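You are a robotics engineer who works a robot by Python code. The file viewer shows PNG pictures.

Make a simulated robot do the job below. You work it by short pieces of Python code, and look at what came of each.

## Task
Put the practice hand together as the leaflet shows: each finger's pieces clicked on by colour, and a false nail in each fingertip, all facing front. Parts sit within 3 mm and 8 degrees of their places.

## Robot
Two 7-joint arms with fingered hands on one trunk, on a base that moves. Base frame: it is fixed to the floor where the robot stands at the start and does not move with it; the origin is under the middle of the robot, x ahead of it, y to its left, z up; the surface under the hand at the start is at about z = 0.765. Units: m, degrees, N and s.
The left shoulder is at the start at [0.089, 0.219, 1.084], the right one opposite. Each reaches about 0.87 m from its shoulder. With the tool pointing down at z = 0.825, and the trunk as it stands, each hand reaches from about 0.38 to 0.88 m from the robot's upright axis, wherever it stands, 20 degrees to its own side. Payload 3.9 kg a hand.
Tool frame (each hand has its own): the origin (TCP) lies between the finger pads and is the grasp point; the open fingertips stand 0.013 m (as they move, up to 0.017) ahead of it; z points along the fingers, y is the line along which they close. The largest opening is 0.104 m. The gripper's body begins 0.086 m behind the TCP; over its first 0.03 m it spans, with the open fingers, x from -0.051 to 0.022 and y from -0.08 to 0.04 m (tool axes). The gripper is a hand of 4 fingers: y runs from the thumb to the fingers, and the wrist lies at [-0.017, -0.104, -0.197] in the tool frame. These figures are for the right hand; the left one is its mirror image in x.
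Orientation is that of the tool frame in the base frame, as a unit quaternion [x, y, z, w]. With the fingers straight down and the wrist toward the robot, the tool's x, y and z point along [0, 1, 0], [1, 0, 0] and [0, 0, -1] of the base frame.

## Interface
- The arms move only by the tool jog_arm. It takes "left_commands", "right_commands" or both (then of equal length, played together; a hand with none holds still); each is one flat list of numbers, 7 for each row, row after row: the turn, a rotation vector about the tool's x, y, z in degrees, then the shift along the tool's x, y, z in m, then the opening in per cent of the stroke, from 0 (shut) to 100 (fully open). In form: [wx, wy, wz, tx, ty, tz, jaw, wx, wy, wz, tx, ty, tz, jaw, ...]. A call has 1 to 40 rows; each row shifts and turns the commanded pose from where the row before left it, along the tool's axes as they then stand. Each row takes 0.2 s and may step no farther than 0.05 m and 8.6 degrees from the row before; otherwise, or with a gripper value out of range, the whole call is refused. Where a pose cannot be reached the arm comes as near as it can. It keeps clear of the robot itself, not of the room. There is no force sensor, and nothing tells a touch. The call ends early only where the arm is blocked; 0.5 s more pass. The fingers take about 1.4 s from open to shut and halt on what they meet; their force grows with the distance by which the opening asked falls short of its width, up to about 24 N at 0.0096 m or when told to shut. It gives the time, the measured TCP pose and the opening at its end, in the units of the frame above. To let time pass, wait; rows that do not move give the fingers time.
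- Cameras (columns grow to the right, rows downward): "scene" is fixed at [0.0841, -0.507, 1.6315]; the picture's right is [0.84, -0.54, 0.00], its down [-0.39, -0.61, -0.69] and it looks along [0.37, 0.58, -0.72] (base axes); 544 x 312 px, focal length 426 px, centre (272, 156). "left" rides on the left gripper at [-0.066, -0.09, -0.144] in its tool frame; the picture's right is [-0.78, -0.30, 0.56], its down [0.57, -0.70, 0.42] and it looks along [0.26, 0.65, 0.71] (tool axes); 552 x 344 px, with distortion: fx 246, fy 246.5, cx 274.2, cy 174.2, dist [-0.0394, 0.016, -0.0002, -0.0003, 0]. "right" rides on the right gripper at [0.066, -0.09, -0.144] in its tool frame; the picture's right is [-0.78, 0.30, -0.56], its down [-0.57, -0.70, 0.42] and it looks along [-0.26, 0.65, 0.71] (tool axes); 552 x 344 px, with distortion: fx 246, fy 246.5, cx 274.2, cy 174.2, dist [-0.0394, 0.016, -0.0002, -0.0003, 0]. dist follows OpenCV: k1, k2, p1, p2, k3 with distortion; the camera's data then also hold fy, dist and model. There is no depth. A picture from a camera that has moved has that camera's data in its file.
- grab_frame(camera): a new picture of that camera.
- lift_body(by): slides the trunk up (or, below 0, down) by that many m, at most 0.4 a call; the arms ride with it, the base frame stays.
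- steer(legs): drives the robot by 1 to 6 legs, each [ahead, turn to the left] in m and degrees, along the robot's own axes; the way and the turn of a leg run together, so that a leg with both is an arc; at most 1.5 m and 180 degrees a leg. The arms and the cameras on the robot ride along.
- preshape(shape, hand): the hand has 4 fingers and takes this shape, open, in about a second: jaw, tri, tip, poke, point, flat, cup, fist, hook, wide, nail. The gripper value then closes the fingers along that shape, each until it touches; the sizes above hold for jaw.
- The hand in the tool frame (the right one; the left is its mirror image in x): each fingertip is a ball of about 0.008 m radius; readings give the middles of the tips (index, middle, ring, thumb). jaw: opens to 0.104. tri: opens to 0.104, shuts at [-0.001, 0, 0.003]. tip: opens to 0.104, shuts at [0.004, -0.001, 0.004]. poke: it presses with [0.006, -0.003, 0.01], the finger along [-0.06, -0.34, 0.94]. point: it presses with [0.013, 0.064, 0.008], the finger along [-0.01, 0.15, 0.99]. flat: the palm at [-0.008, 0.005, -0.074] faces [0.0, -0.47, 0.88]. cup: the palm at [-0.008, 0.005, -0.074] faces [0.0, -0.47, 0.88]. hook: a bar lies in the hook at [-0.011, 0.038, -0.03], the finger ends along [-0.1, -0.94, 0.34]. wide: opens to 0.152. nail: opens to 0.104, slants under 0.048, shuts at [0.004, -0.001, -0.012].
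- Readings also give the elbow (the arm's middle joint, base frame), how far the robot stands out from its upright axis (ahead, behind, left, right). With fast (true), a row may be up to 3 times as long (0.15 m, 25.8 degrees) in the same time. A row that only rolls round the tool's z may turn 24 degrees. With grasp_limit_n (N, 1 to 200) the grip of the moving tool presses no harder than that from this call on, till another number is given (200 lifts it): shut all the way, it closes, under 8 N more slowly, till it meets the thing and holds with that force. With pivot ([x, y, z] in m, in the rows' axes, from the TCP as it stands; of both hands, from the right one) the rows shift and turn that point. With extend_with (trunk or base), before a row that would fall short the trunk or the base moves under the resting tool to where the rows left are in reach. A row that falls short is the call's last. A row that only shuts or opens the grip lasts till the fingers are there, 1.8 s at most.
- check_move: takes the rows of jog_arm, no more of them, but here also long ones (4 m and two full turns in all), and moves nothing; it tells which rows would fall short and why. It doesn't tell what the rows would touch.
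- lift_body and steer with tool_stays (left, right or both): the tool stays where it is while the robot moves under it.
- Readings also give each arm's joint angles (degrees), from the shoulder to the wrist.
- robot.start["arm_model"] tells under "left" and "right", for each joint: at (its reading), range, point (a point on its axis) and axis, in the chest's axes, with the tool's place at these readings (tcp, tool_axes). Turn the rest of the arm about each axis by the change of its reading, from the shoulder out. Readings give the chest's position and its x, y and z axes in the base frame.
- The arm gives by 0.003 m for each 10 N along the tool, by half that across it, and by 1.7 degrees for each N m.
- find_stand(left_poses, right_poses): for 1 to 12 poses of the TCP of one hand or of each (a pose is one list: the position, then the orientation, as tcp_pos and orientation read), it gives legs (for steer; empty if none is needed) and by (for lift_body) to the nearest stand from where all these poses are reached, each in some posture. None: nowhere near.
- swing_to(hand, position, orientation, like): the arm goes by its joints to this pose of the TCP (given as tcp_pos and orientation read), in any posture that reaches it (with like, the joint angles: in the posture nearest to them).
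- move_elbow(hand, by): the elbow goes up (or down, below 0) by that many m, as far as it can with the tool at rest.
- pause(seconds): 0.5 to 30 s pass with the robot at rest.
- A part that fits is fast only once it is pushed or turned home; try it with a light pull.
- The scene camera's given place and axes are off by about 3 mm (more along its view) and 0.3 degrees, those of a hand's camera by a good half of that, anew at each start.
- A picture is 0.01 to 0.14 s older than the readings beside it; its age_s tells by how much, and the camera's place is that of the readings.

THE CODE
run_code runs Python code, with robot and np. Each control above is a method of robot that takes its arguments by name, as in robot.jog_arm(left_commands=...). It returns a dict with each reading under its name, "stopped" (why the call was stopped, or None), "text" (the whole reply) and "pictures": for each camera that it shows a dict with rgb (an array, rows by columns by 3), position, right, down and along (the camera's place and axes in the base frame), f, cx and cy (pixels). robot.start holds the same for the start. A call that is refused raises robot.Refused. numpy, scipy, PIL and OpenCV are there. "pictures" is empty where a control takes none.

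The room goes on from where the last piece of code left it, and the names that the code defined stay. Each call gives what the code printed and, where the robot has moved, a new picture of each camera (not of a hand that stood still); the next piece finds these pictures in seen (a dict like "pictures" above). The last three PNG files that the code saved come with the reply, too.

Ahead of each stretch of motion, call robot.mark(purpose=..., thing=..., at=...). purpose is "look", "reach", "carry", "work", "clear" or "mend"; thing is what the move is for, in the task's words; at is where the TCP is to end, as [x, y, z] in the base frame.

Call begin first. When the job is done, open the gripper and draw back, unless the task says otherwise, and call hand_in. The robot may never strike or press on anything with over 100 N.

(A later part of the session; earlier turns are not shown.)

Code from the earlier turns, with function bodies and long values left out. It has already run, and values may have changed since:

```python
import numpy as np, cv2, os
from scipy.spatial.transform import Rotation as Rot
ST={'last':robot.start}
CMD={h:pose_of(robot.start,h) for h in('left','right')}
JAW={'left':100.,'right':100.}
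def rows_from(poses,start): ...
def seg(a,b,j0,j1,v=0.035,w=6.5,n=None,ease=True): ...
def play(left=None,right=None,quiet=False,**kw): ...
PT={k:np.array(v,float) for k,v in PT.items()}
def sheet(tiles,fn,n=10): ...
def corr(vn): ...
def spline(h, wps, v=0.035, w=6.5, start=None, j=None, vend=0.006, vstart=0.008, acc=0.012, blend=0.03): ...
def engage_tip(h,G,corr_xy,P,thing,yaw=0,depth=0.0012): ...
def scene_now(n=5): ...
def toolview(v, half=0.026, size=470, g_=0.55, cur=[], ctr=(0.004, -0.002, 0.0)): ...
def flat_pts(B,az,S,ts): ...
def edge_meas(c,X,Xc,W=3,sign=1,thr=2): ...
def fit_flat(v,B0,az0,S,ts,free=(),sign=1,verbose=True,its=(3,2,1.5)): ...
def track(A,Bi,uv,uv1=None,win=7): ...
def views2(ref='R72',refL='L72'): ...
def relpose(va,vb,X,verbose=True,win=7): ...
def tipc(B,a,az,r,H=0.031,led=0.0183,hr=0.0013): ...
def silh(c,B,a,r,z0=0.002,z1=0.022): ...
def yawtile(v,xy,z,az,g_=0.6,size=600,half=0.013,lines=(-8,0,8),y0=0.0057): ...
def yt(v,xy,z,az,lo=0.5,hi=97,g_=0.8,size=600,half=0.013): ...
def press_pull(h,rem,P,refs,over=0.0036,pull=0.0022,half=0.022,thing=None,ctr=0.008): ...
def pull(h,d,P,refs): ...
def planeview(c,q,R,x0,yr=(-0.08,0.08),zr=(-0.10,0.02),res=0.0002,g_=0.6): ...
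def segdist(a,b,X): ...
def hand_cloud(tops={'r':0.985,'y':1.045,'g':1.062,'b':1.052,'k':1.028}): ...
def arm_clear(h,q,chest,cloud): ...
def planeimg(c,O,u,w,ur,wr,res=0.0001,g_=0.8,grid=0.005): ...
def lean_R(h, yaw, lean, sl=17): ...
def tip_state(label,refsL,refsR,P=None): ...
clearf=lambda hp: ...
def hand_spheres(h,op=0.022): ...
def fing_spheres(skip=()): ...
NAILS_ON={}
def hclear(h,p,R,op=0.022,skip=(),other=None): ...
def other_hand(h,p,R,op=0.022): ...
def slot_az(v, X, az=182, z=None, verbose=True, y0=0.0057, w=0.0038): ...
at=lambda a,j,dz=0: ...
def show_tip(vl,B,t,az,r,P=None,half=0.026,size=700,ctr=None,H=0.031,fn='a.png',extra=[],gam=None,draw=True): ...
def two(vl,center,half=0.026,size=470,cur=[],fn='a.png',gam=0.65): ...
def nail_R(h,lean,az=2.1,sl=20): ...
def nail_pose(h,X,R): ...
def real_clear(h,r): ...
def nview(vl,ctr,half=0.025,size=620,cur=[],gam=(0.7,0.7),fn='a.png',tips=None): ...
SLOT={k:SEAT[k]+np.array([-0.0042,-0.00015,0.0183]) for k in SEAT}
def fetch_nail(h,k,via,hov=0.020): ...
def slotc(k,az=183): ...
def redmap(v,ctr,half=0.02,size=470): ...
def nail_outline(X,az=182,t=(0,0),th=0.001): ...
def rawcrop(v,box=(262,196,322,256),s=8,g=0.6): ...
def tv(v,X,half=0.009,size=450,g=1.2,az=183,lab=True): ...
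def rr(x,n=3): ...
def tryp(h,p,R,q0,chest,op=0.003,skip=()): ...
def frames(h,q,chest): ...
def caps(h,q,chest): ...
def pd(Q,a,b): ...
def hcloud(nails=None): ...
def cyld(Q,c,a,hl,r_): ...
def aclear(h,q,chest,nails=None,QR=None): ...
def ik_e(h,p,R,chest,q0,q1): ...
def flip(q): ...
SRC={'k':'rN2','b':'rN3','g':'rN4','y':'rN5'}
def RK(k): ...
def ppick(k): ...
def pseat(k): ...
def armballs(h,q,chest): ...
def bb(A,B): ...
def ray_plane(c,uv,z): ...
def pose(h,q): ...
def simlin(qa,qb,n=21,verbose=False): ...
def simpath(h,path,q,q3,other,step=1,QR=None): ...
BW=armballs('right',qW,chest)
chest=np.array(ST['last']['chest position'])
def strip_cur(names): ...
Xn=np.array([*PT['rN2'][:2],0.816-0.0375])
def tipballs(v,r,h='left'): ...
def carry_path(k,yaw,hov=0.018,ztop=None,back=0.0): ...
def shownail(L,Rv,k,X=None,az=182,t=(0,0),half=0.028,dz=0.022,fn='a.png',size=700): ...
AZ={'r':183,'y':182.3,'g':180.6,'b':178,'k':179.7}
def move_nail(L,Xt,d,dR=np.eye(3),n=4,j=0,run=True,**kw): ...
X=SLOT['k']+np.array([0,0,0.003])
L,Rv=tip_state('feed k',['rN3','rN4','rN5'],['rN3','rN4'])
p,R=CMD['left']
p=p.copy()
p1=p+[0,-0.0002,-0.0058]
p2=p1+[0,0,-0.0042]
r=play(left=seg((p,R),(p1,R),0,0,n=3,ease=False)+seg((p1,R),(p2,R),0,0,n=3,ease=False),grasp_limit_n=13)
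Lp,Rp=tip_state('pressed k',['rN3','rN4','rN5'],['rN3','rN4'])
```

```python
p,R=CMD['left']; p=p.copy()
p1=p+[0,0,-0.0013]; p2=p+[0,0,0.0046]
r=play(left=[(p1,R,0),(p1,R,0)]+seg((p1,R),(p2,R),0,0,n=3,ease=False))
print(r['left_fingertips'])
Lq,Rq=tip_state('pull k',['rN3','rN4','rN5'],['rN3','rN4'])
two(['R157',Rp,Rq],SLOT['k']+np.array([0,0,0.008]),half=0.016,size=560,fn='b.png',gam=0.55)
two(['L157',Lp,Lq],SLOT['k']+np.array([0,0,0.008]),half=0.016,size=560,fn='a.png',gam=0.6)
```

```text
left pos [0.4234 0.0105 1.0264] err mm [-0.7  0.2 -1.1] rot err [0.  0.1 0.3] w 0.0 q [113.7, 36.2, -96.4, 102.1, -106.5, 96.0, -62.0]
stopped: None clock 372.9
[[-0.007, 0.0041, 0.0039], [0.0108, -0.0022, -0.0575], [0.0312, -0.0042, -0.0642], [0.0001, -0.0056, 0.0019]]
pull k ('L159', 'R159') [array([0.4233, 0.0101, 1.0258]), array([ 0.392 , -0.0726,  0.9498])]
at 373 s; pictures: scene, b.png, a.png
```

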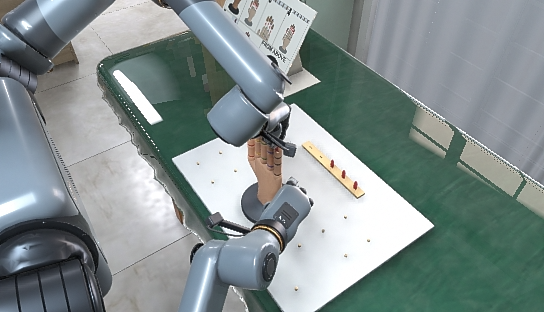

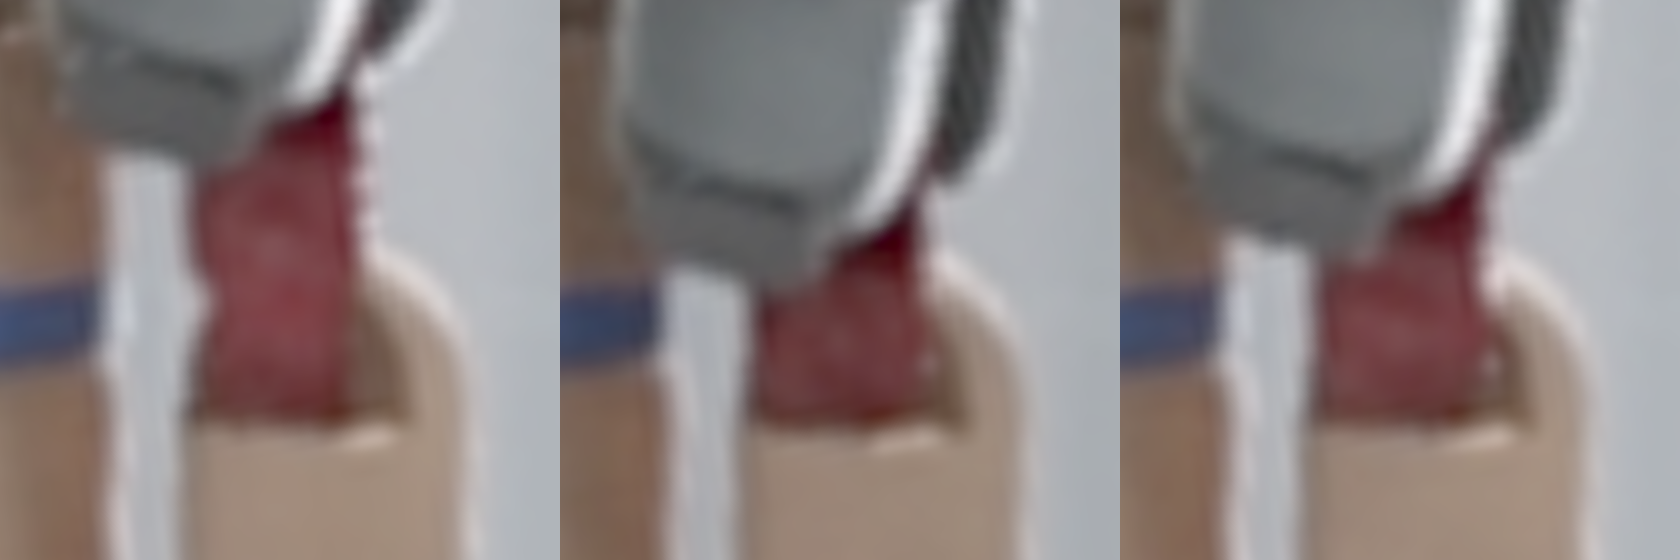

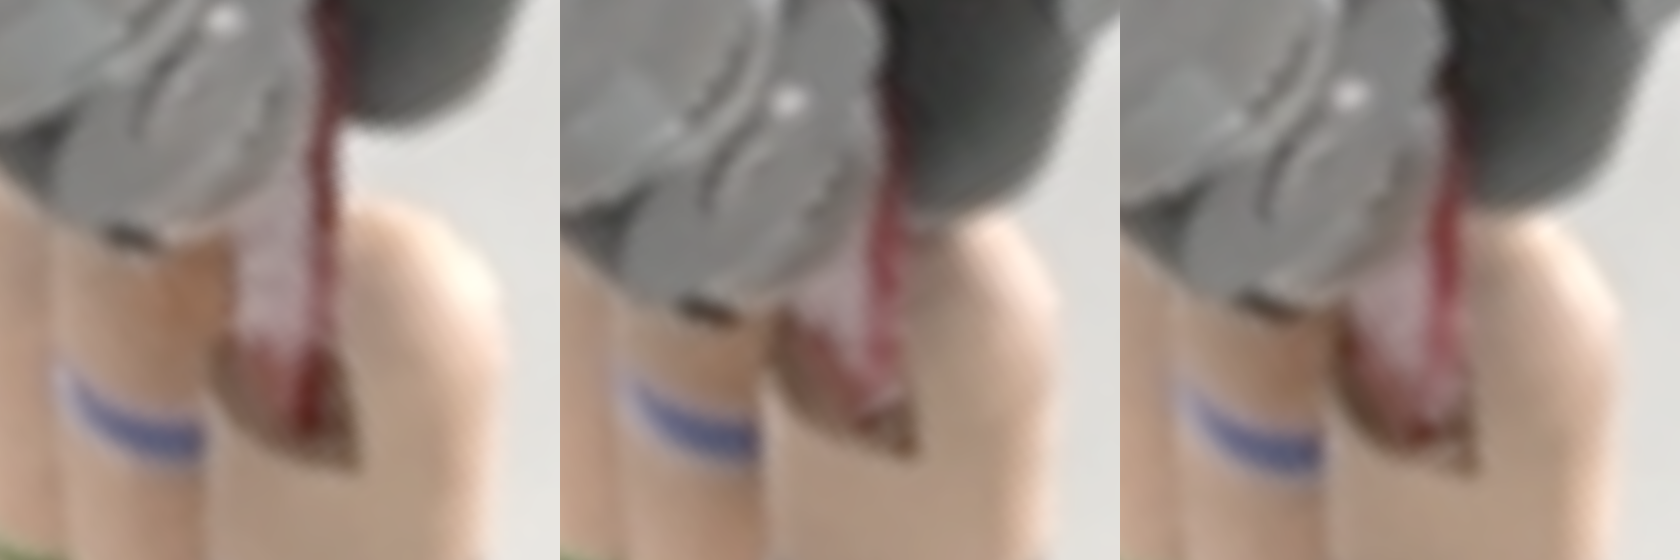

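```python
p,R=CMD['left']; p=p.copy()
p1=p+[0,0,0.0015]
r=play(left=[(p1,R,0)])
print(r['left_fingertips'])
Ls,Rs=tip_state('pull k2',['rN3','rN4','rN5'],['rN3','rN4'])
two([Rp,Rq,Rs],SLOT['k']+np.array([0,0,0.006]),half=0.013,size=560,fn='b.png',gam=0.55)
two([Lp,Lq,Ls],SLOT['k']+np.array([0,0,0.006]),half=0.013,size=560,fn='a.png',gam=0.6)
```

```text
left pos [0.4239 0.0098 1.0291] err mm [-0.2 -0.5  0.1] rot err [0.  0.1 0.3] w 0.0 q [113.8, 36.3, -96.3, 102.1, -106.3, 96.1, -62.2]
stopped: None clock 373.3
[[-0.007, 0.0041, 0.0039], [0.0108, -0.0022, -0.0575], [0.0312, -0.0042, -0.0642], [0.0001, -0.0056, 0.0019]]
pull k2 ('L160', 'R160') [array([0.4228, 0.0095, 1.0297]), array([ 0.3919, -0.0726,  0.9496])]
at 373 s; pictures: scene, b.png, a.png
```

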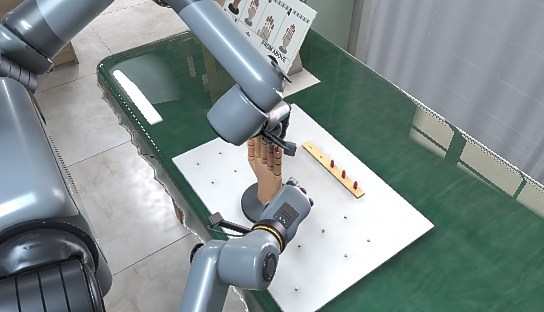

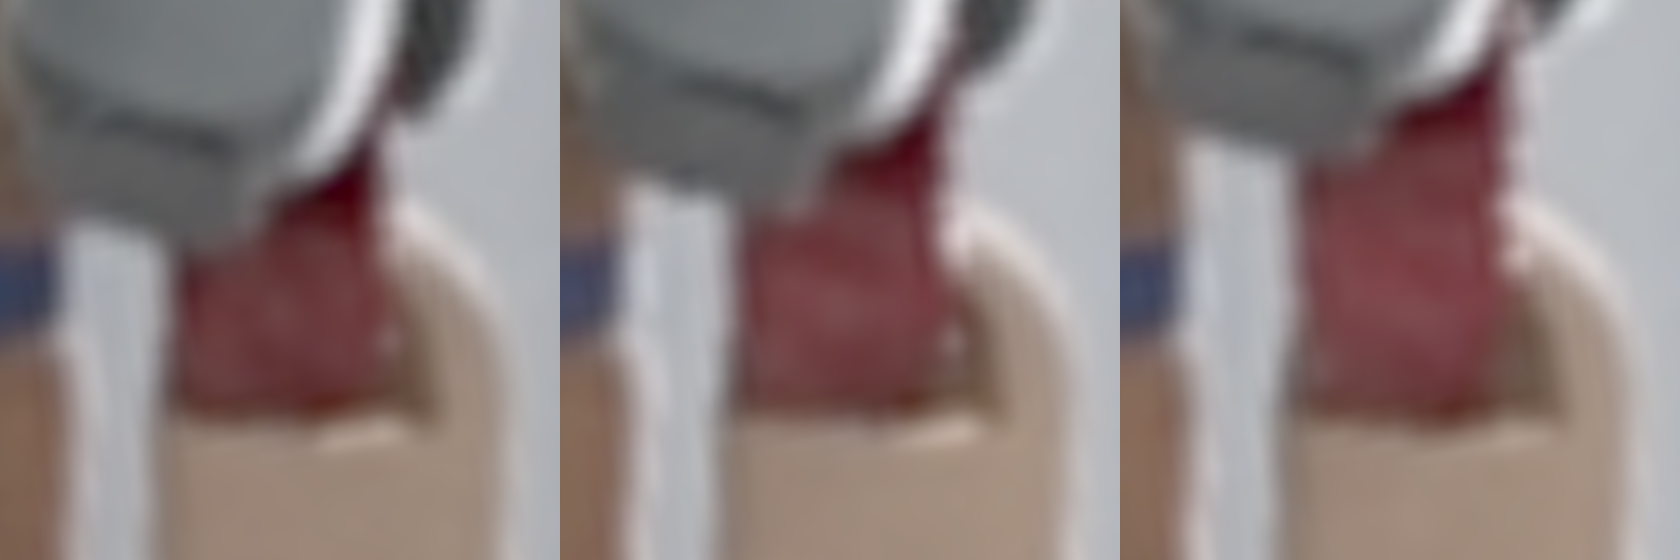

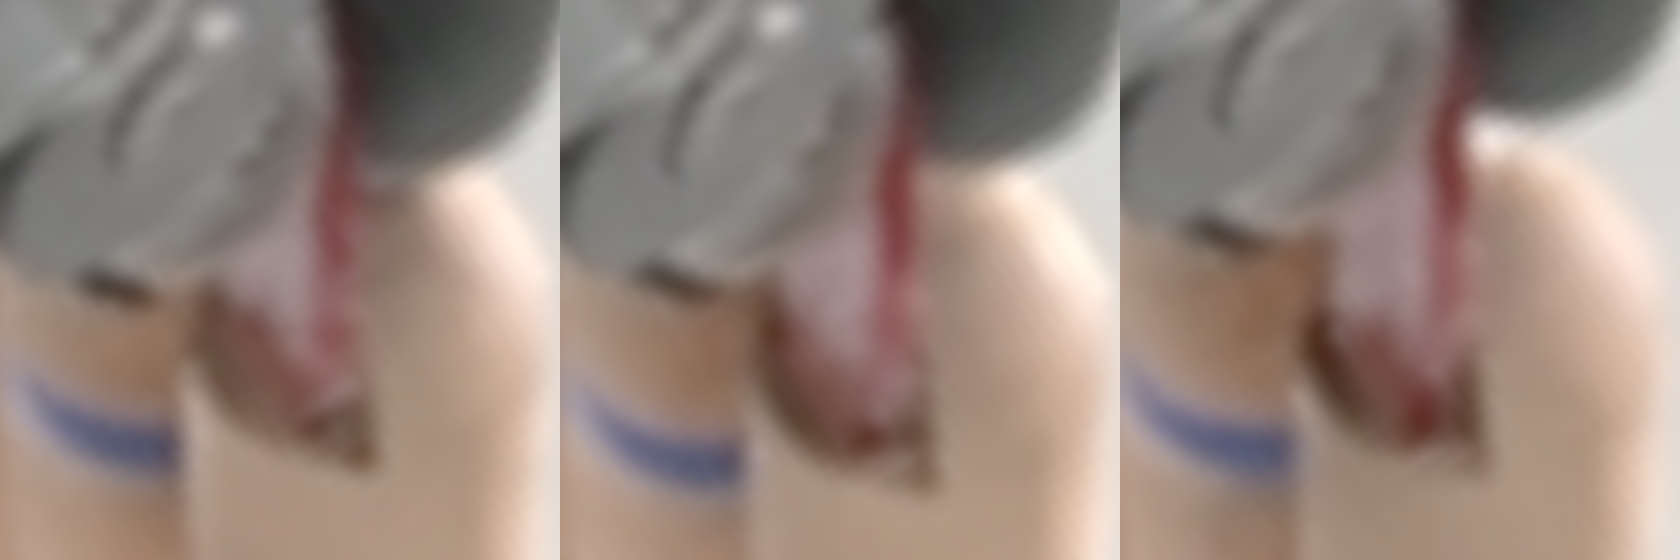

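```python
p,R=CMD['left']; p=p.copy()
p1=p+[0,0,0.0085]
r=play(left=seg((p,R),(p1,R),0,0,n=3))
print(r['left_fingertips'])
L,Rv=tip_state('clear k',['rN3','rN4','rN5'],['rN3','rN4'])
two(['L156',L,'R156',Rv],SLOT['k']+np.array([0,0,0.006]),half=0.013,size=450,fn='a.png',gam=0.5)
sheet([tv(v,SLOT['k'],half=0.011,size=550,az=AZ['k'],g=0.5) for v in ('L156',L)],'b.png',n=2)
```

```text
left pos [0.4251 0.0102 1.0372] err mm [ 1.  -0.1 -0.3] rot err [0.  0.1 0.3] w 0.0 q [114.5, 37.0, -95.8, 102.1, -105.8, 96.4, -63.1]
stopped: None clock 374.4
[[-0.007, 0.0041, 0.0039], [0.0108, -0.0022, -0.0575], [0.0312, -0.0042, -0.0642], [0.0001, -0.0056, 0.0019]]
clear k ('L161', 'R161') [array([0.4232, 0.0104, 1.0377]), array([ 0.392 , -0.0726,  0.9495])]
at 374 s; pictures: scene, left, a.png, b.png
```

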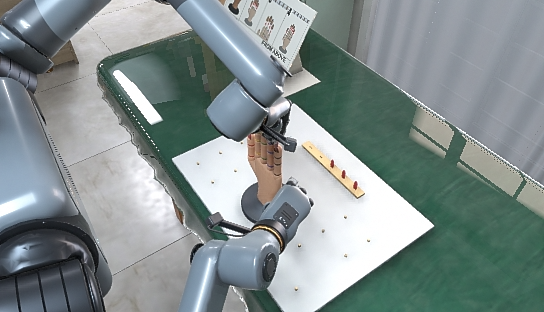

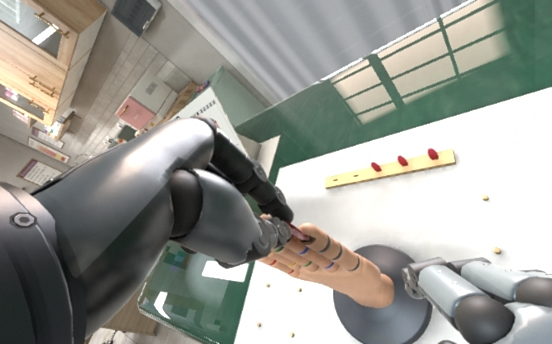

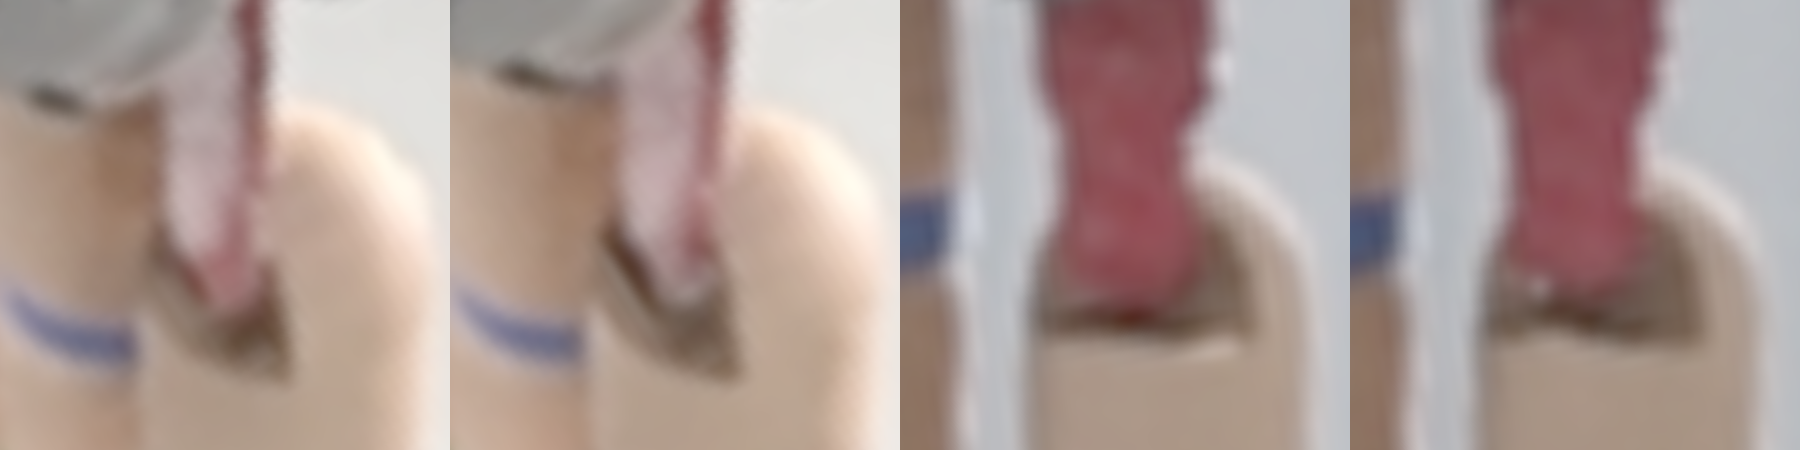

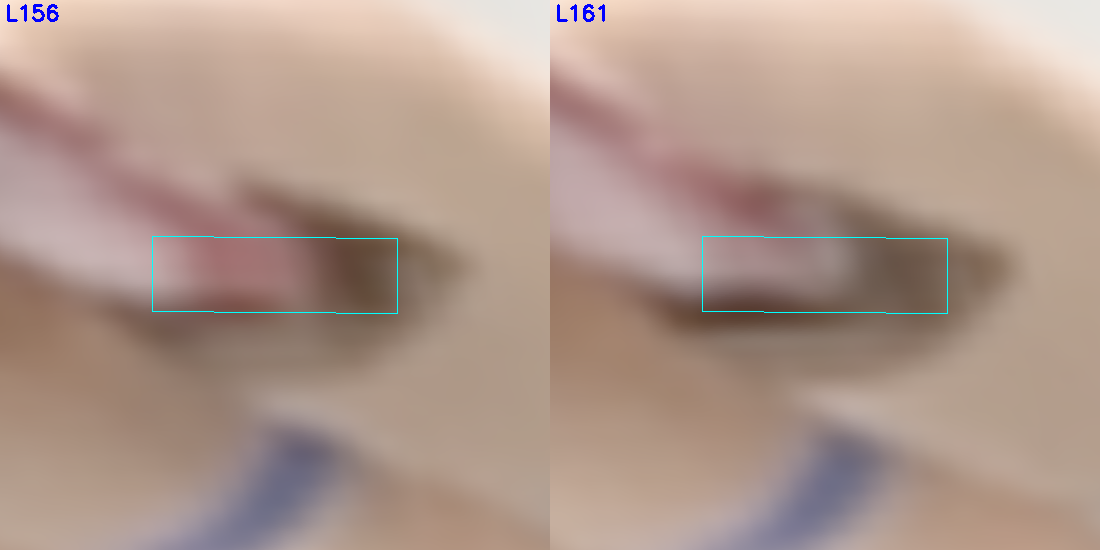

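```python
p,R=CMD['left']; p=p.copy()
p1=p+[0,0,-0.005]
r=play(left=seg((p,R),(p1,R),0,0,n=3))
print(r['left_fingertips'])
L,Rv=tip_state('feed k',['rN3','rN4','rN5'],['rN3','rN4'])
two(['L157',L,'R157',Rv],SLOT['k']+np.array([0,0,0.008]),half=0.016,size=450,fn='a.png',gam=0.55)
```

```text
left pos [0.4241 0.0104 1.0331] err mm [0.  0.1 0.6] rot err [-0.   0.   0.2] w 0.0 q [114.2, 36.7, -96.1, 102.2, -106.1, 96.3, -62.5]
stopped: None clock 375.4
[[-0.007, 0.0041, 0.0039], [0.0108, -0.0022, -0.0575], [0.0312, -0.0042, -0.0642], [0.0001, -0.0056, 0.0019]]
feed k ('L162', 'R162') [array([0.4228, 0.0108, 1.0325]), array([ 0.392 , -0.0726,  0.9495])]
at 375 s; pictures: scene, left, a.png
```

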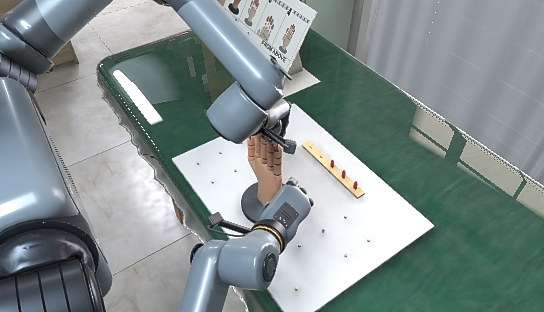

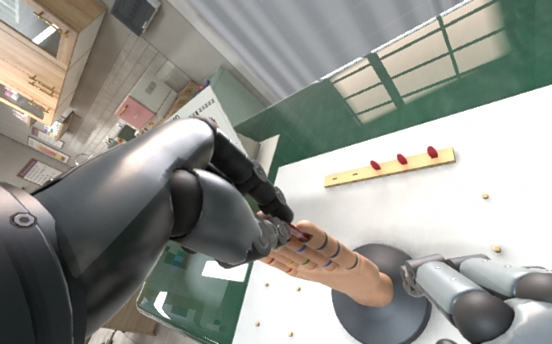

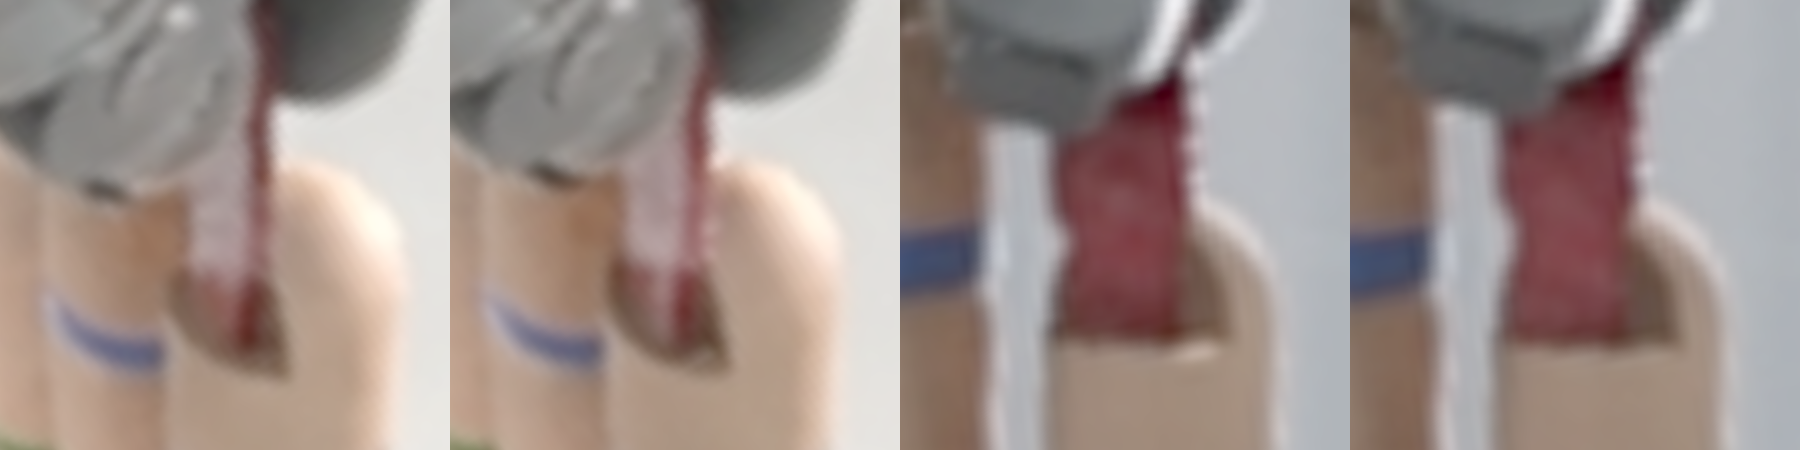

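```python
p,R=CMD['left']; p=p.copy(); print(p)
p1=np.r_[p[:2],1.0216]; p2=np.r_[p[:2],1.027]
r=play(left=seg((p,R),(p1,R),0,0,n=6,ease=False)+[(p1,R,0)])
Lp2,Rp2=tip_state('pressed k',['rN3','rN4','rN5'],['rN3','rN4'])
r=play(left=seg((p1,R),(p2,R),0,0,n=3,ease=False))
Lq2,Rq2=tip_state('light pull k',['rN3','rN4','rN5'],['rN3','rN4'])
two([Rp2,Rq2,Rq,Rs],SLOT['k']+np.array([0,0,0.006]),half=0.013,size=450,fn='b.png',gam=0.55)
two([Lp2,Lq2,Lq,Ls],SLOT['k']+np.array([0,0,0.006]),half=0.013,size=450,fn='a.png',gam=0.6)
```

```text
[0.4241 0.0103 1.0325]
left pos [0.4237 0.0104 1.0246] err mm [-0.4  0.1  3. ] rot err [-0.  -0.1  0.3] w 0.0 q [113.4, 36.1, -96.6, 102.1, -106.8, 95.8, -61.7]
stopped: None clock 376.9
pressed k ('L163', 'R163') [array([0.4228, 0.0104, 1.0244]), array([ 0.3918, -0.0723,  0.9497])]
left pos [0.424  0.0111 1.0269] err mm [-0.1  0.8 -0.1] rot err [-0.   0.   0.2] w 0.0 q [113.6, 36.3, -96.4, 102.1, -106.5, 96.0, -62.1]
stopped: None clock 377.9
light pull k ('L164', 'R164') [array([0.423 , 0.0105, 1.0265]), array([ 0.3919, -0.0732,  0.9487])]
at 378 s; pictures: scene, left, b.png, a.png
```

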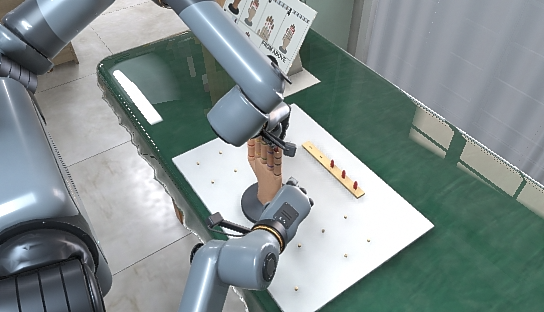

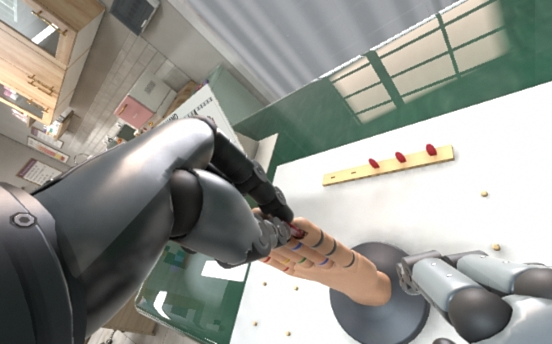

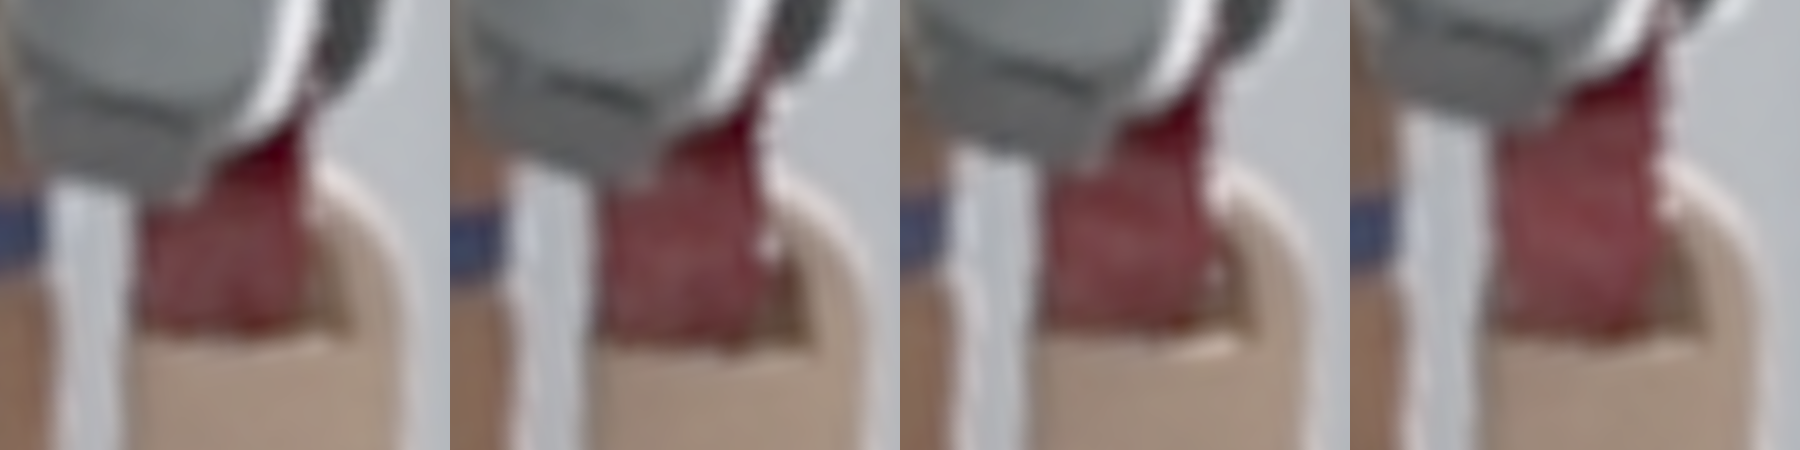

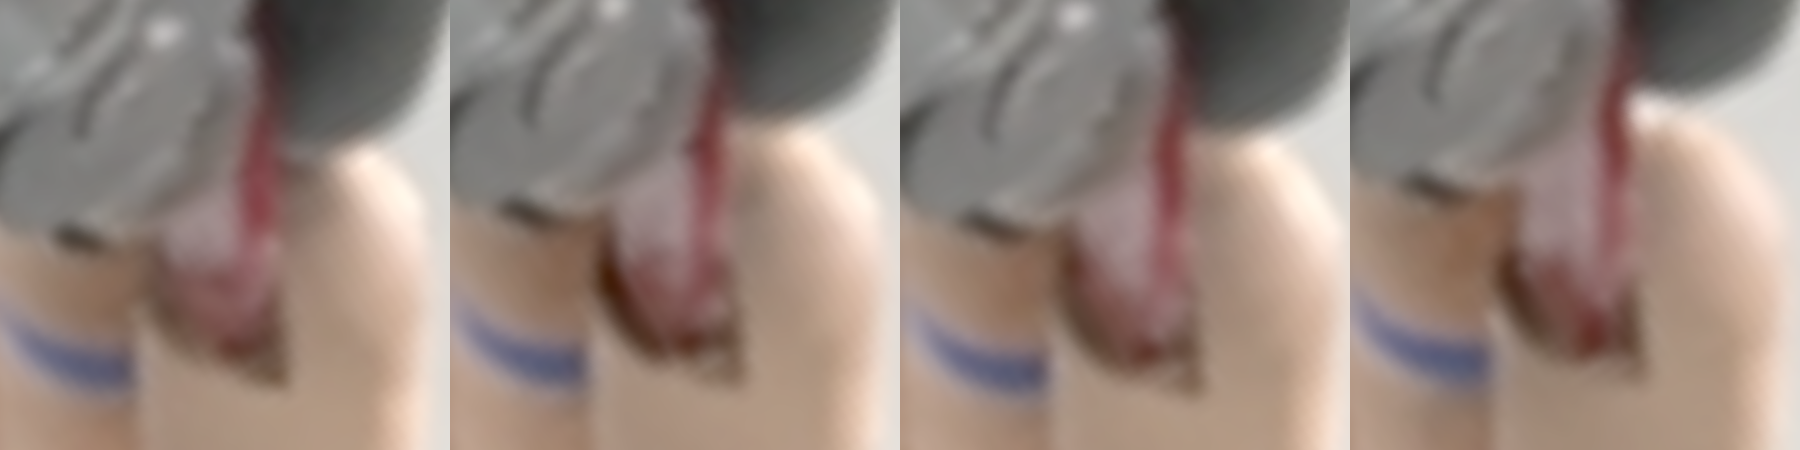

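```python
p,R=CMD['left']; p=p.copy()
print(hclear('left',p,R,op=0.012,skip=('k',)))
robot.mark(purpose='clear',thing='false nail in the little finger',at=p.tolist())
r=play(left=[(p,R,12)])
print(r['left_fingertips'])
L,Rv=tip_state('open k',['rN3','rN4','rN5'],['rN3','rN4'])
two([Rp2,Rq2,Rv],SLOT['k']+np.array([0,0,0.006]),half=0.013,size=450,fn='b.png',gam=0.55)
two([Lp2,Lq2,L],SLOT['k']+np.array([0,0,0.012]),half=0.018,size=500,fn='a.png',gam=0.6)
two([Rv],SLOT['k']+np.array([0,0.03,0.04]),half=0.06,size=700,fn='c.png',gam=0.6)
```

```text
0.004008962244331421
left pos [0.4242 0.0112 1.027 ] err mm [0.1 0.9 0. ] rot err [-0.   0.   0.2] w 0.0139 q [113.6, 36.3, -96.4, 102.1, -106.6, 96.0, -62.1]
stopped: None clock 379.4
[[-0.0084, 0.0141, 0.004], [0.0115, -0.0046, -0.0466], [0.0303, -0.007, -0.0533], [-0.0003, -0.0141, 0.0032]]
open k ('L165', 'R165') [array([0.4232, 0.0106, 1.0266]), array([ 0.392 , -0.0732,  0.9486])]
at 379 s; pictures: scene, left, b.png, a.png, c.png
```

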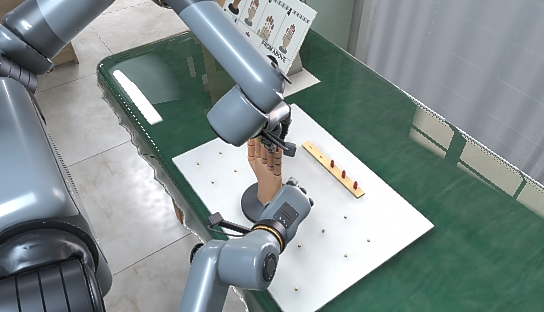

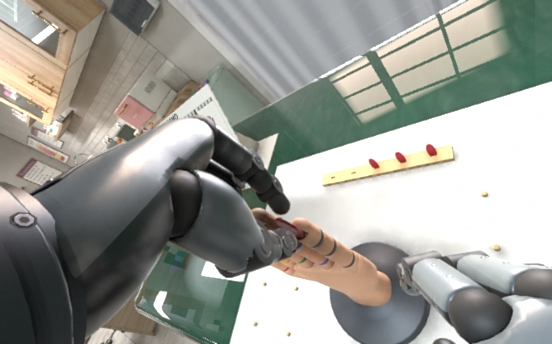

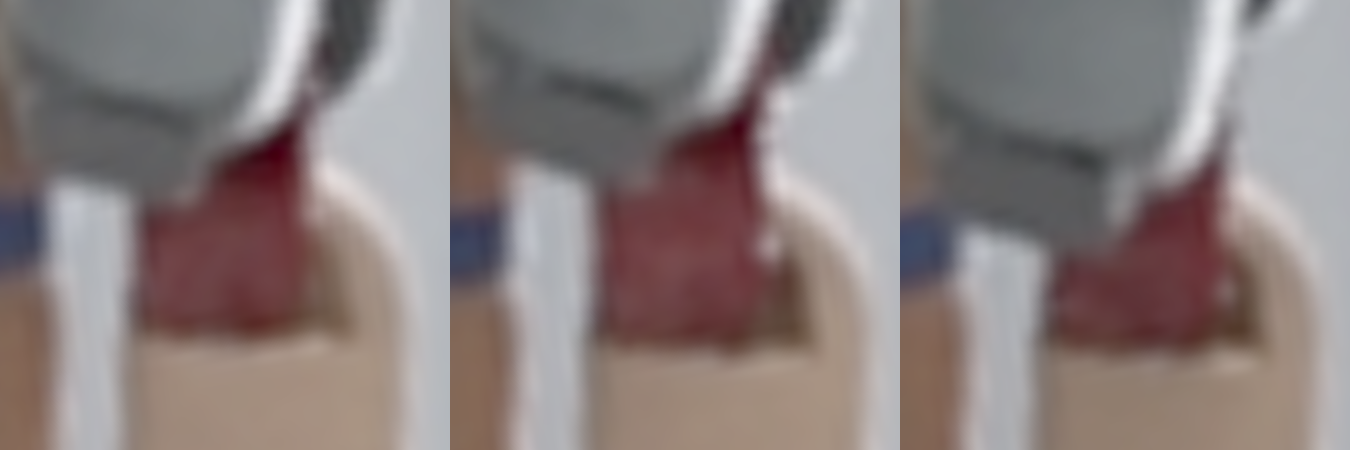

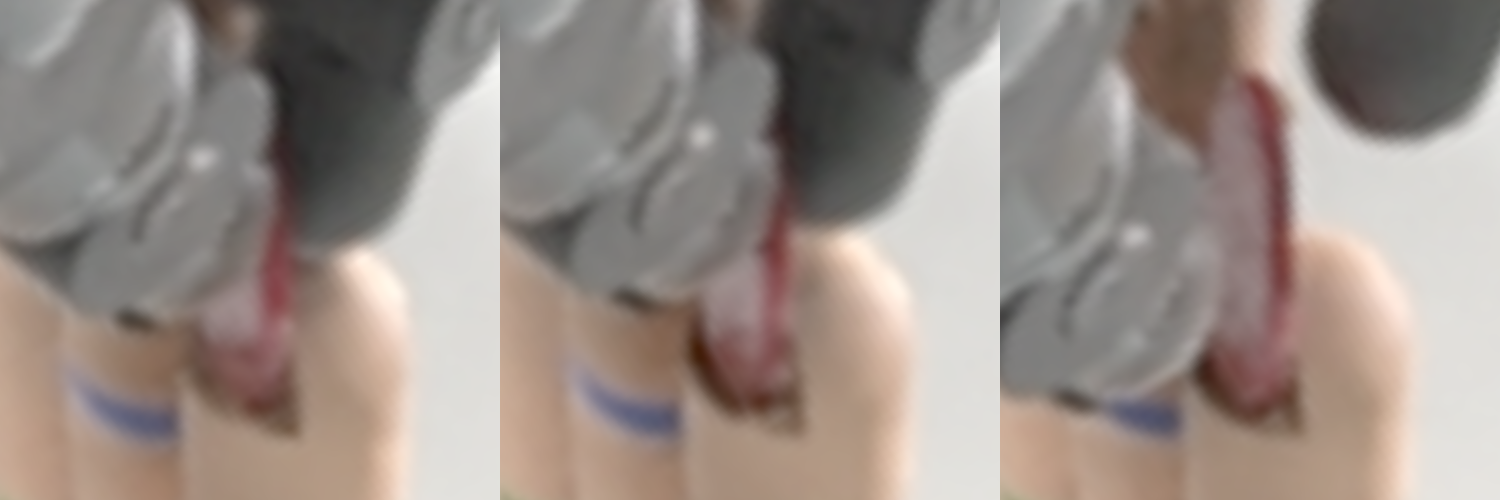

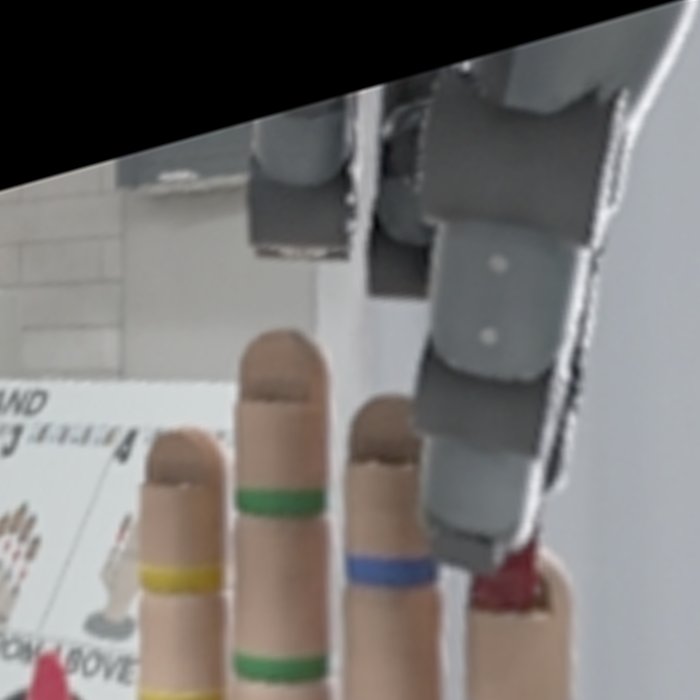

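```python
NAILS_ON['k']=SLOT['k'].copy()
ZP={'b':0.8135,'g':0.816,'y':0.815}
def goto_pick(k,j0):
    p,R=CMD['left']; p=p.copy(); R2=RK(k)
    pk=ppick(k); pk[2]=ZP[k]; pk+= [0.0005,0.0002,0]
    zt=max(p[2]+0.042,1.075)
    wps=[(p+[0,0,0.02],R,j0+3),(np.r_[p[:2]+[0.01,0],zt-0.005],R,20),(np.array([0.49,(3*p[1]+pk[1])/4,zt]),R2,20),(np.array([0.58,(p[1]+3*pk[1])/4,1.0]),R2,20),(pk+[0,0,0.09],R2,20),(pk+[0,0,0.03],R2,19),(pk,R2,17)]
    return spline('left',wps,v=0.04,acc=0.012,blend=0.03),pk
def report(path,q3=-100):
    qL=np.array(ST['last']['left_joint angles'])
    o,q=simpath('left',path,qL,q3,BW,QR=hcloud())
    print(np.c_[np.array([x[0] for x in path]).round(3),[x[2] for x in path],o.round(3)].round(3))
    print(robot.check_move(left_commands=rows_from(path,CMD['left']))['text'][:60])
path,pk=goto_pick('b',12)
report(path)
```

```text
[[   0.424    0.01     1.035   13.194    0.108   -0.001    0.06     0.     102.299 -102.959   92.828  -62.004]
 [   0.426    0.01     1.05    15.772    0.12     0.009    0.068    0.     101.903 -101.342   92.767  -63.658]
 [   0.438    0.011    1.069   20.       0.132    0.023    0.083    0.      99.821  -99.991   92.241  -66.595]
 [   0.463    0.016    1.073   20.       0.126    0.033    0.098    0.      96.054  -99.469   89.553  -66.938]
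 [   0.493    0.022    1.069   20.       0.117    0.046    0.114    0.      91.384  -99.366   86.338  -67.163]
 [   0.523    0.029    1.048   20.       0.096    0.059    0.117    0.      86.218 -102.528   84.1    -69.751]
 [   0.553    0.036    1.023   20.       0.08     0.072    0.125    0.      80.251 -105.516   81.41   -72.351]
 [   0.58     0.043    0.995   20.       0.072    0.072    0.13     0.      73.816 -108.093   78.498  -74.766]
 [   0.601    0.047    0.962   20.       0.067    0.069    0.115    0.      67.749 -110.692   75.577  -76.171]
 [   0.62     0.051    0.927   20.       0.056    0.067    0.1      0.      60.73  -112.936   72.386  -77.826]
 [   0.631    0.053    0.892   19.81     0.042    0.058    0.088    0.      54.484 -115.051   69.475  -78.746]
 [   0.633    0.054    0.863   19.33     0.034    0.05     0.076    0.      51.146 -116.992   67.7    -78.325]
 [   0.633    0.054    0.843   18.997    0.029    0.045    0.07     0.      48.688 -118.336   66.447  -78.031]
 [   0.633    0.054    0.831   18.194    0.026    0.043    0.068    0.      46.993 -119.111   65.634  -77.944]
 [   0.633    0.054    0.825   17.796    0.026    0.042    0.067    0.      46.089 -119.482   65.212  -77.929]
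 [   0.633    0.054    0.819   17.398    0.026    0.042    0.067    0.      45.14  -119.843   64.778  -77.935]
 [   0.633    0.054    0.814   17.       0.026    0.042    0.067    0.      44.143 -120.193   64.33   -77.962]]
every row is in reach
left fingertips at the last pose, as n
at 379 s; pictures: scene
```

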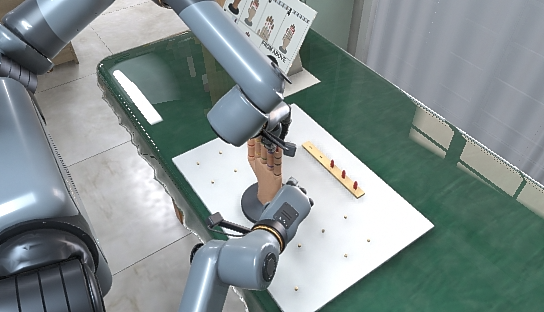

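```python
k='b'
robot.mark(purpose='reach',thing='false nail for the blue finger',at=pk.tolist())
r=play(left=path)
print(r['left_fingertips'],aclear('left',np.array(r['left_joint angles']),chest))
L,Rv=tip_state('at nail',['rN4','rN5'],['rN4'])
print(pk, np.round(tipballs(L,r),4))
Xn=np.array([*PT[SRC[k]][:2],0.816-0.0375])
nview([L,Rv],Xn+[0,0,0.03],half=0.03,size=700,cur=strip_cur([SRC[k]]),gam=(0.9,0.6))
two([Rv],np.array([0.425,0.055,1.005]),half=0.07,size=800,fn='b.png',gam=0.7)
```

```text
Traceback (most recent call last):
  File "code253", line 3, in <module>
    r=play(left=path)
  File "code6", line 20, in play
    if not quiet: report(r,paths.keys())
                  ~~~~~~^^^^^^^^^^^^^^^^
  File "code252", line 11, in report
    o,q=simpath('left',path,qL,q3,BW,QR=hcloud())
        ~~~~~~~^^^^^^^^^^^^^^^^^^^^^^^^^^^^^^^^^^
  File "code233", line 11, in simpath
    for pp,RR_,j in path[::step]:
                    ~~~~^^^^^^^^
KeyError: slice(None, None, 1)
at 383 s; pictures: scene, left
```

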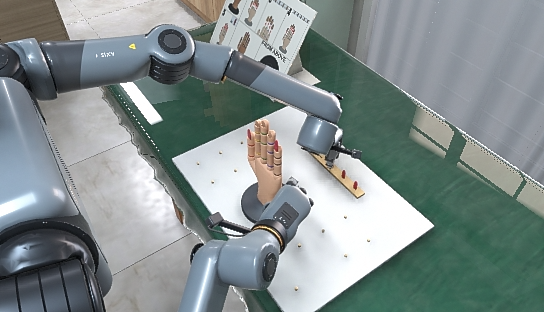

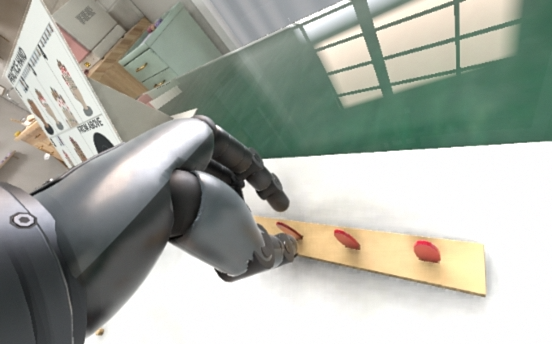

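```python
pathreport=report
def report(r,hs):
    for h in hs:
        p=np.array(r[h+'_tcp_pos']); Rm=Rot.from_quat(r[h+'_orientation']).as_matrix()
        print(h,'pos',p,'err mm',((p-CMD[h][0])*1000).round(1),'rot err',np.degrees(Rot.from_matrix(Rm@CMD[h][1].T).as_rotvec()).round(1),'w',r[h+'_width'],'q',r[h+'_joint angles'])
    print('stopped:',r['stopped'],'clock',r['clock'])
r=ST['last']; report(r,['left']); print(CMD['left'][0],JAW,pk)
print(r['left_fingertips'],aclear('left',np.array(r['left_joint angles']),chest))
L,Rv=tip_state('at nail',['rN4','rN5'],['rN4'])
print(pk, np.round(tipballs(L,r),4))
Xn=np.array([*PT[SRC[k]][:2],0.816-0.0375])
nview([L,Rv],Xn+[0,0,0.03],half=0.03,size=700,cur=strip_cur([SRC[k]]),gam=(0.9,0.6))
two([Rv],np.array([0.425,0.055,1.005]),half=0.07,size=800,fn='b.png',gam=0.7)
```

```text
left pos [0.6325 0.0534 0.814 ] err mm [-0.2 -0.3  0.5] rot err [-0.   0.1  0.2] w 0.0189 q [84.7, 17.1, -102.0, 43.8, -118.3, 63.7, -77.5]
stopped: None clock 383.2
[0.6327 0.0537 0.8135] {'left': 17.0, 'right': 26.0} [0.6327 0.0537 0.8135]
[[-0.0082, 0.0157, 0.0042], [0.011, -0.0029, -0.0463], [0.0303, -0.007, -0.0533], [0.0002, -0.0177, 0.0032]] 0.0264
at nail ('L166', 'R166') [array([0.6317, 0.054 , 0.813 ]), array([ 0.3921, -0.0733,  0.9486])]
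[0.6327 0.0537 0.8135] [[0.6493 0.0581 0.8107]
 [0.6186 0.0427 0.8083]]
at 383 s; pictures: a.png, b.png
```

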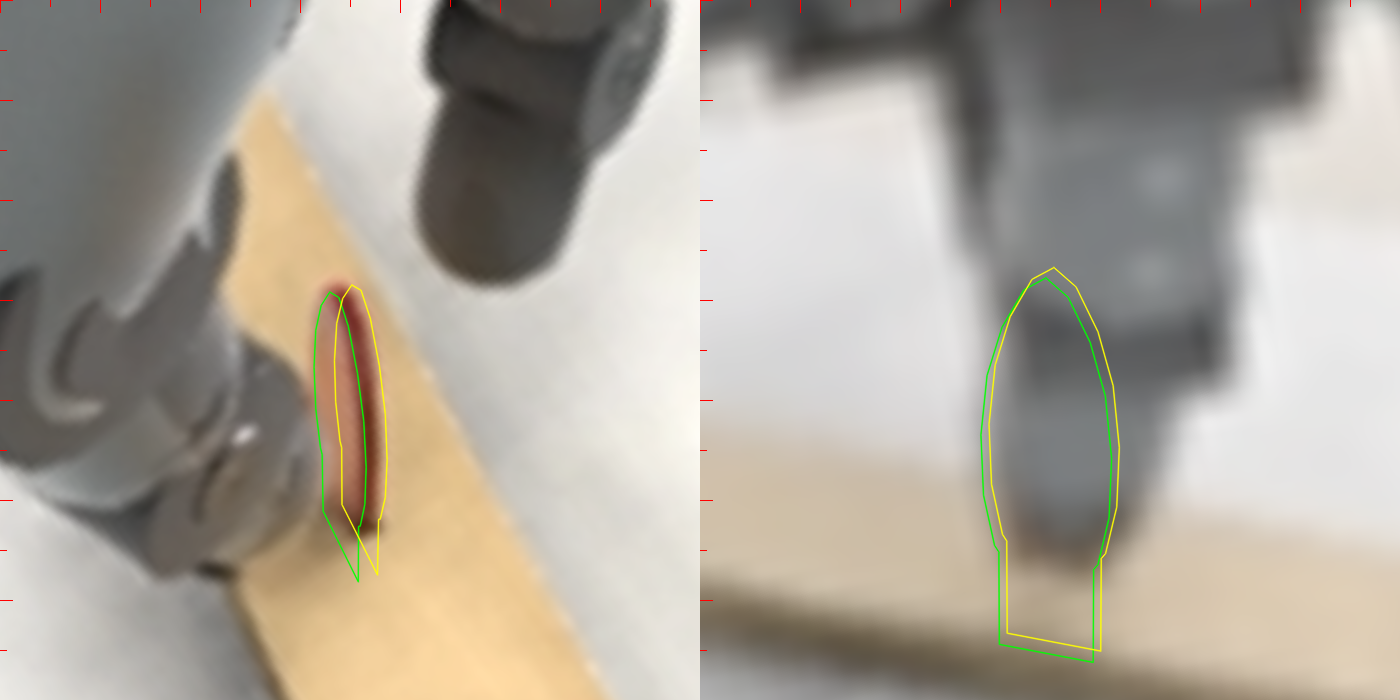

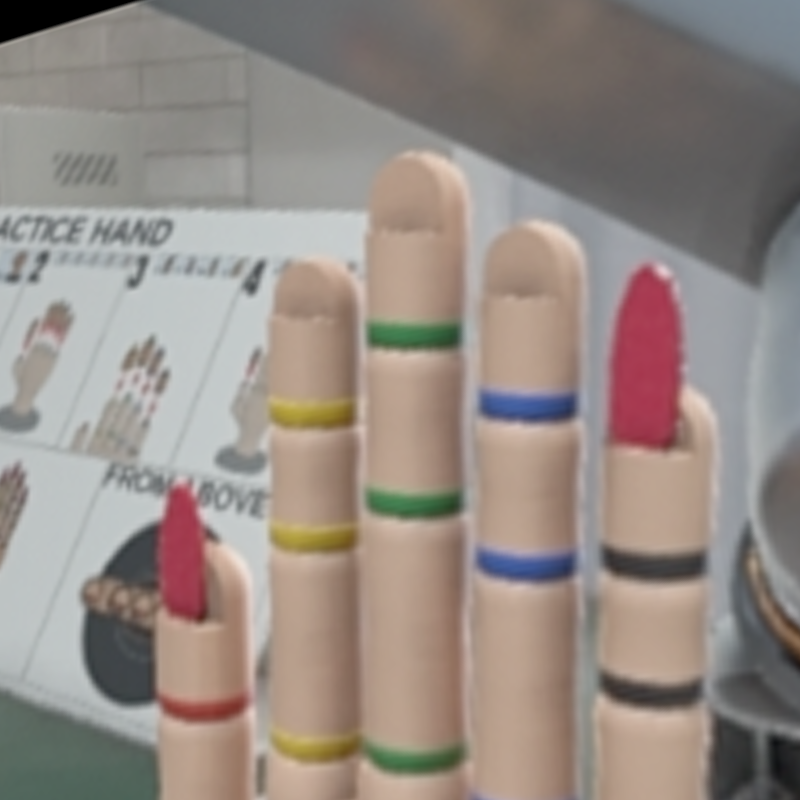

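```python
p,R=CMD['left']; p=p.copy()
r=play(left=[(p,R,0)],grasp_limit_n=7.5)
print(r['left_fingertips'])
L,Rv=tip_state('gripped',['rN4','rN5'],['rN4'])
T=tipballs(L,r); print(np.round(T,4), np.degrees(np.arctan2(*(T[0]-T[1])[[1,0]])))
nview([L,Rv],Xn+[0,0,0.03],half=0.03,size=700,cur=strip_cur([SRC[k]]),gam=(0.9,0.6))
path,TAB=carry_path('b',-6,hov=0.0135,back=0.0005)
pathreport(path)
Qh0,rad0=hcloud()
print(np.round([(np.linalg.norm(Qh0-(pp+RR_@TAB),axis=1)-rad0).min() for pp,RR_,j in path],3))
```

```text
left pos [0.6324 0.0534 0.8144] err mm [-0.3 -0.3  0.9] rot err [-0.1 -0.   0.2] w 0.0001 q [84.7, 17.1, -102.0, 44.0, -118.3, 63.7, -77.4]
stopped: None clock 384.5
[[-0.0066, 0.0063, 0.0042], [0.0108, -0.0023, -0.0472], [0.0298, -0.0073, -0.0572], [0.0007, -0.0066, 0.0013]]
gripped ('L167', 'R167') [array([0.6316, 0.054 , 0.8133]), array([ 0.3921, -0.0733,  0.9486])]
[[0.6411 0.0531 0.8101]
 [0.6263 0.0502 0.8114]] 11.021284083510293
[[   0.633    0.054    0.818    0.       0.026    0.042    0.067    0.      44.817 -119.96    64.632  -77.942]
 [   0.633    0.054    0.824    0.       0.026    0.042    0.067    0.      45.943 -119.539   65.145  -77.929]
 [   0.633    0.054    0.834    0.       0.026    0.043    0.068    0.      47.299 -118.979   65.778  -77.954]
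 [   0.633    0.054    0.847    0.       0.03     0.046    0.071    0.      49.219 -118.07    66.71   -78.076]
 [   0.633    0.054    0.871    0.       0.035    0.051    0.079    0.      51.94  -116.49    68.128  -78.473]
 [   0.63     0.053    0.903    0.       0.046    0.062    0.092    0.      55.975 -114.333   70.23   -78.768]
 [   0.616    0.051    0.94     0.       0.06     0.07     0.108    0.      63.316 -112.33    72.411  -78.528]
 [   0.6      0.048    0.976    0.       0.072    0.073    0.128    0.      70.005 -110.038   74.448  -78.454]
 [   0.584    0.045    1.012    0.       0.083    0.083    0.148    0.      75.43  -107.341   76.195  -79.011]
 [   0.567    0.042    1.048    0.       0.104    0.097    0.151    0.      79.943 -104.388   77.753  -79.975]
 [   0.539    0.039    1.072    0.       0.118    0.089    0.148    0.      86.111 -102.132   79.848  -78.406]
 [   0.502    0.037    1.085    0.       0.126    0.067    0.138    0.      93.761 -100.195   82.316  -74.437]
 [   0.471    0.035    1.093    0.       0.137    0.049    0.126    0.      99.588  -98.42    84.04   -71.082]
 [   0.449    0.034    1.091    0.       0.14     0.037    0.117    0.     103.937  -97.691   84.965  -67.991]
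 [   0.434    0.034    1.087    0.       0.141    0.031    0.111    0.     106.746  -97.375   85.467  -65.772]
 [   0.428    0.034    1.084    0.       0.141    0.028    0.107    0.     108.03   -97.392   85.648  -64.601]
 [   0.425    0.034    1.08     0.       0.137    0.024    0.104    0.     108.625  -97.815   85.644  -63.774]
 [   0.424    0.034    1.074    0.       0.133    0.02     0.1      0.     109.059  -98.415   85.593  -62.972]]
every row is in reach
left fingertips at the last pose, as n
[0.187 0.187 0.186 0.186 0.186 0.183 0.17  0.155 0.146 0.129 0.102 0.068 0.043 0.025 0.016 0.013 0.008 0.003]
at 385 s; pictures: scene, left, a.png
```

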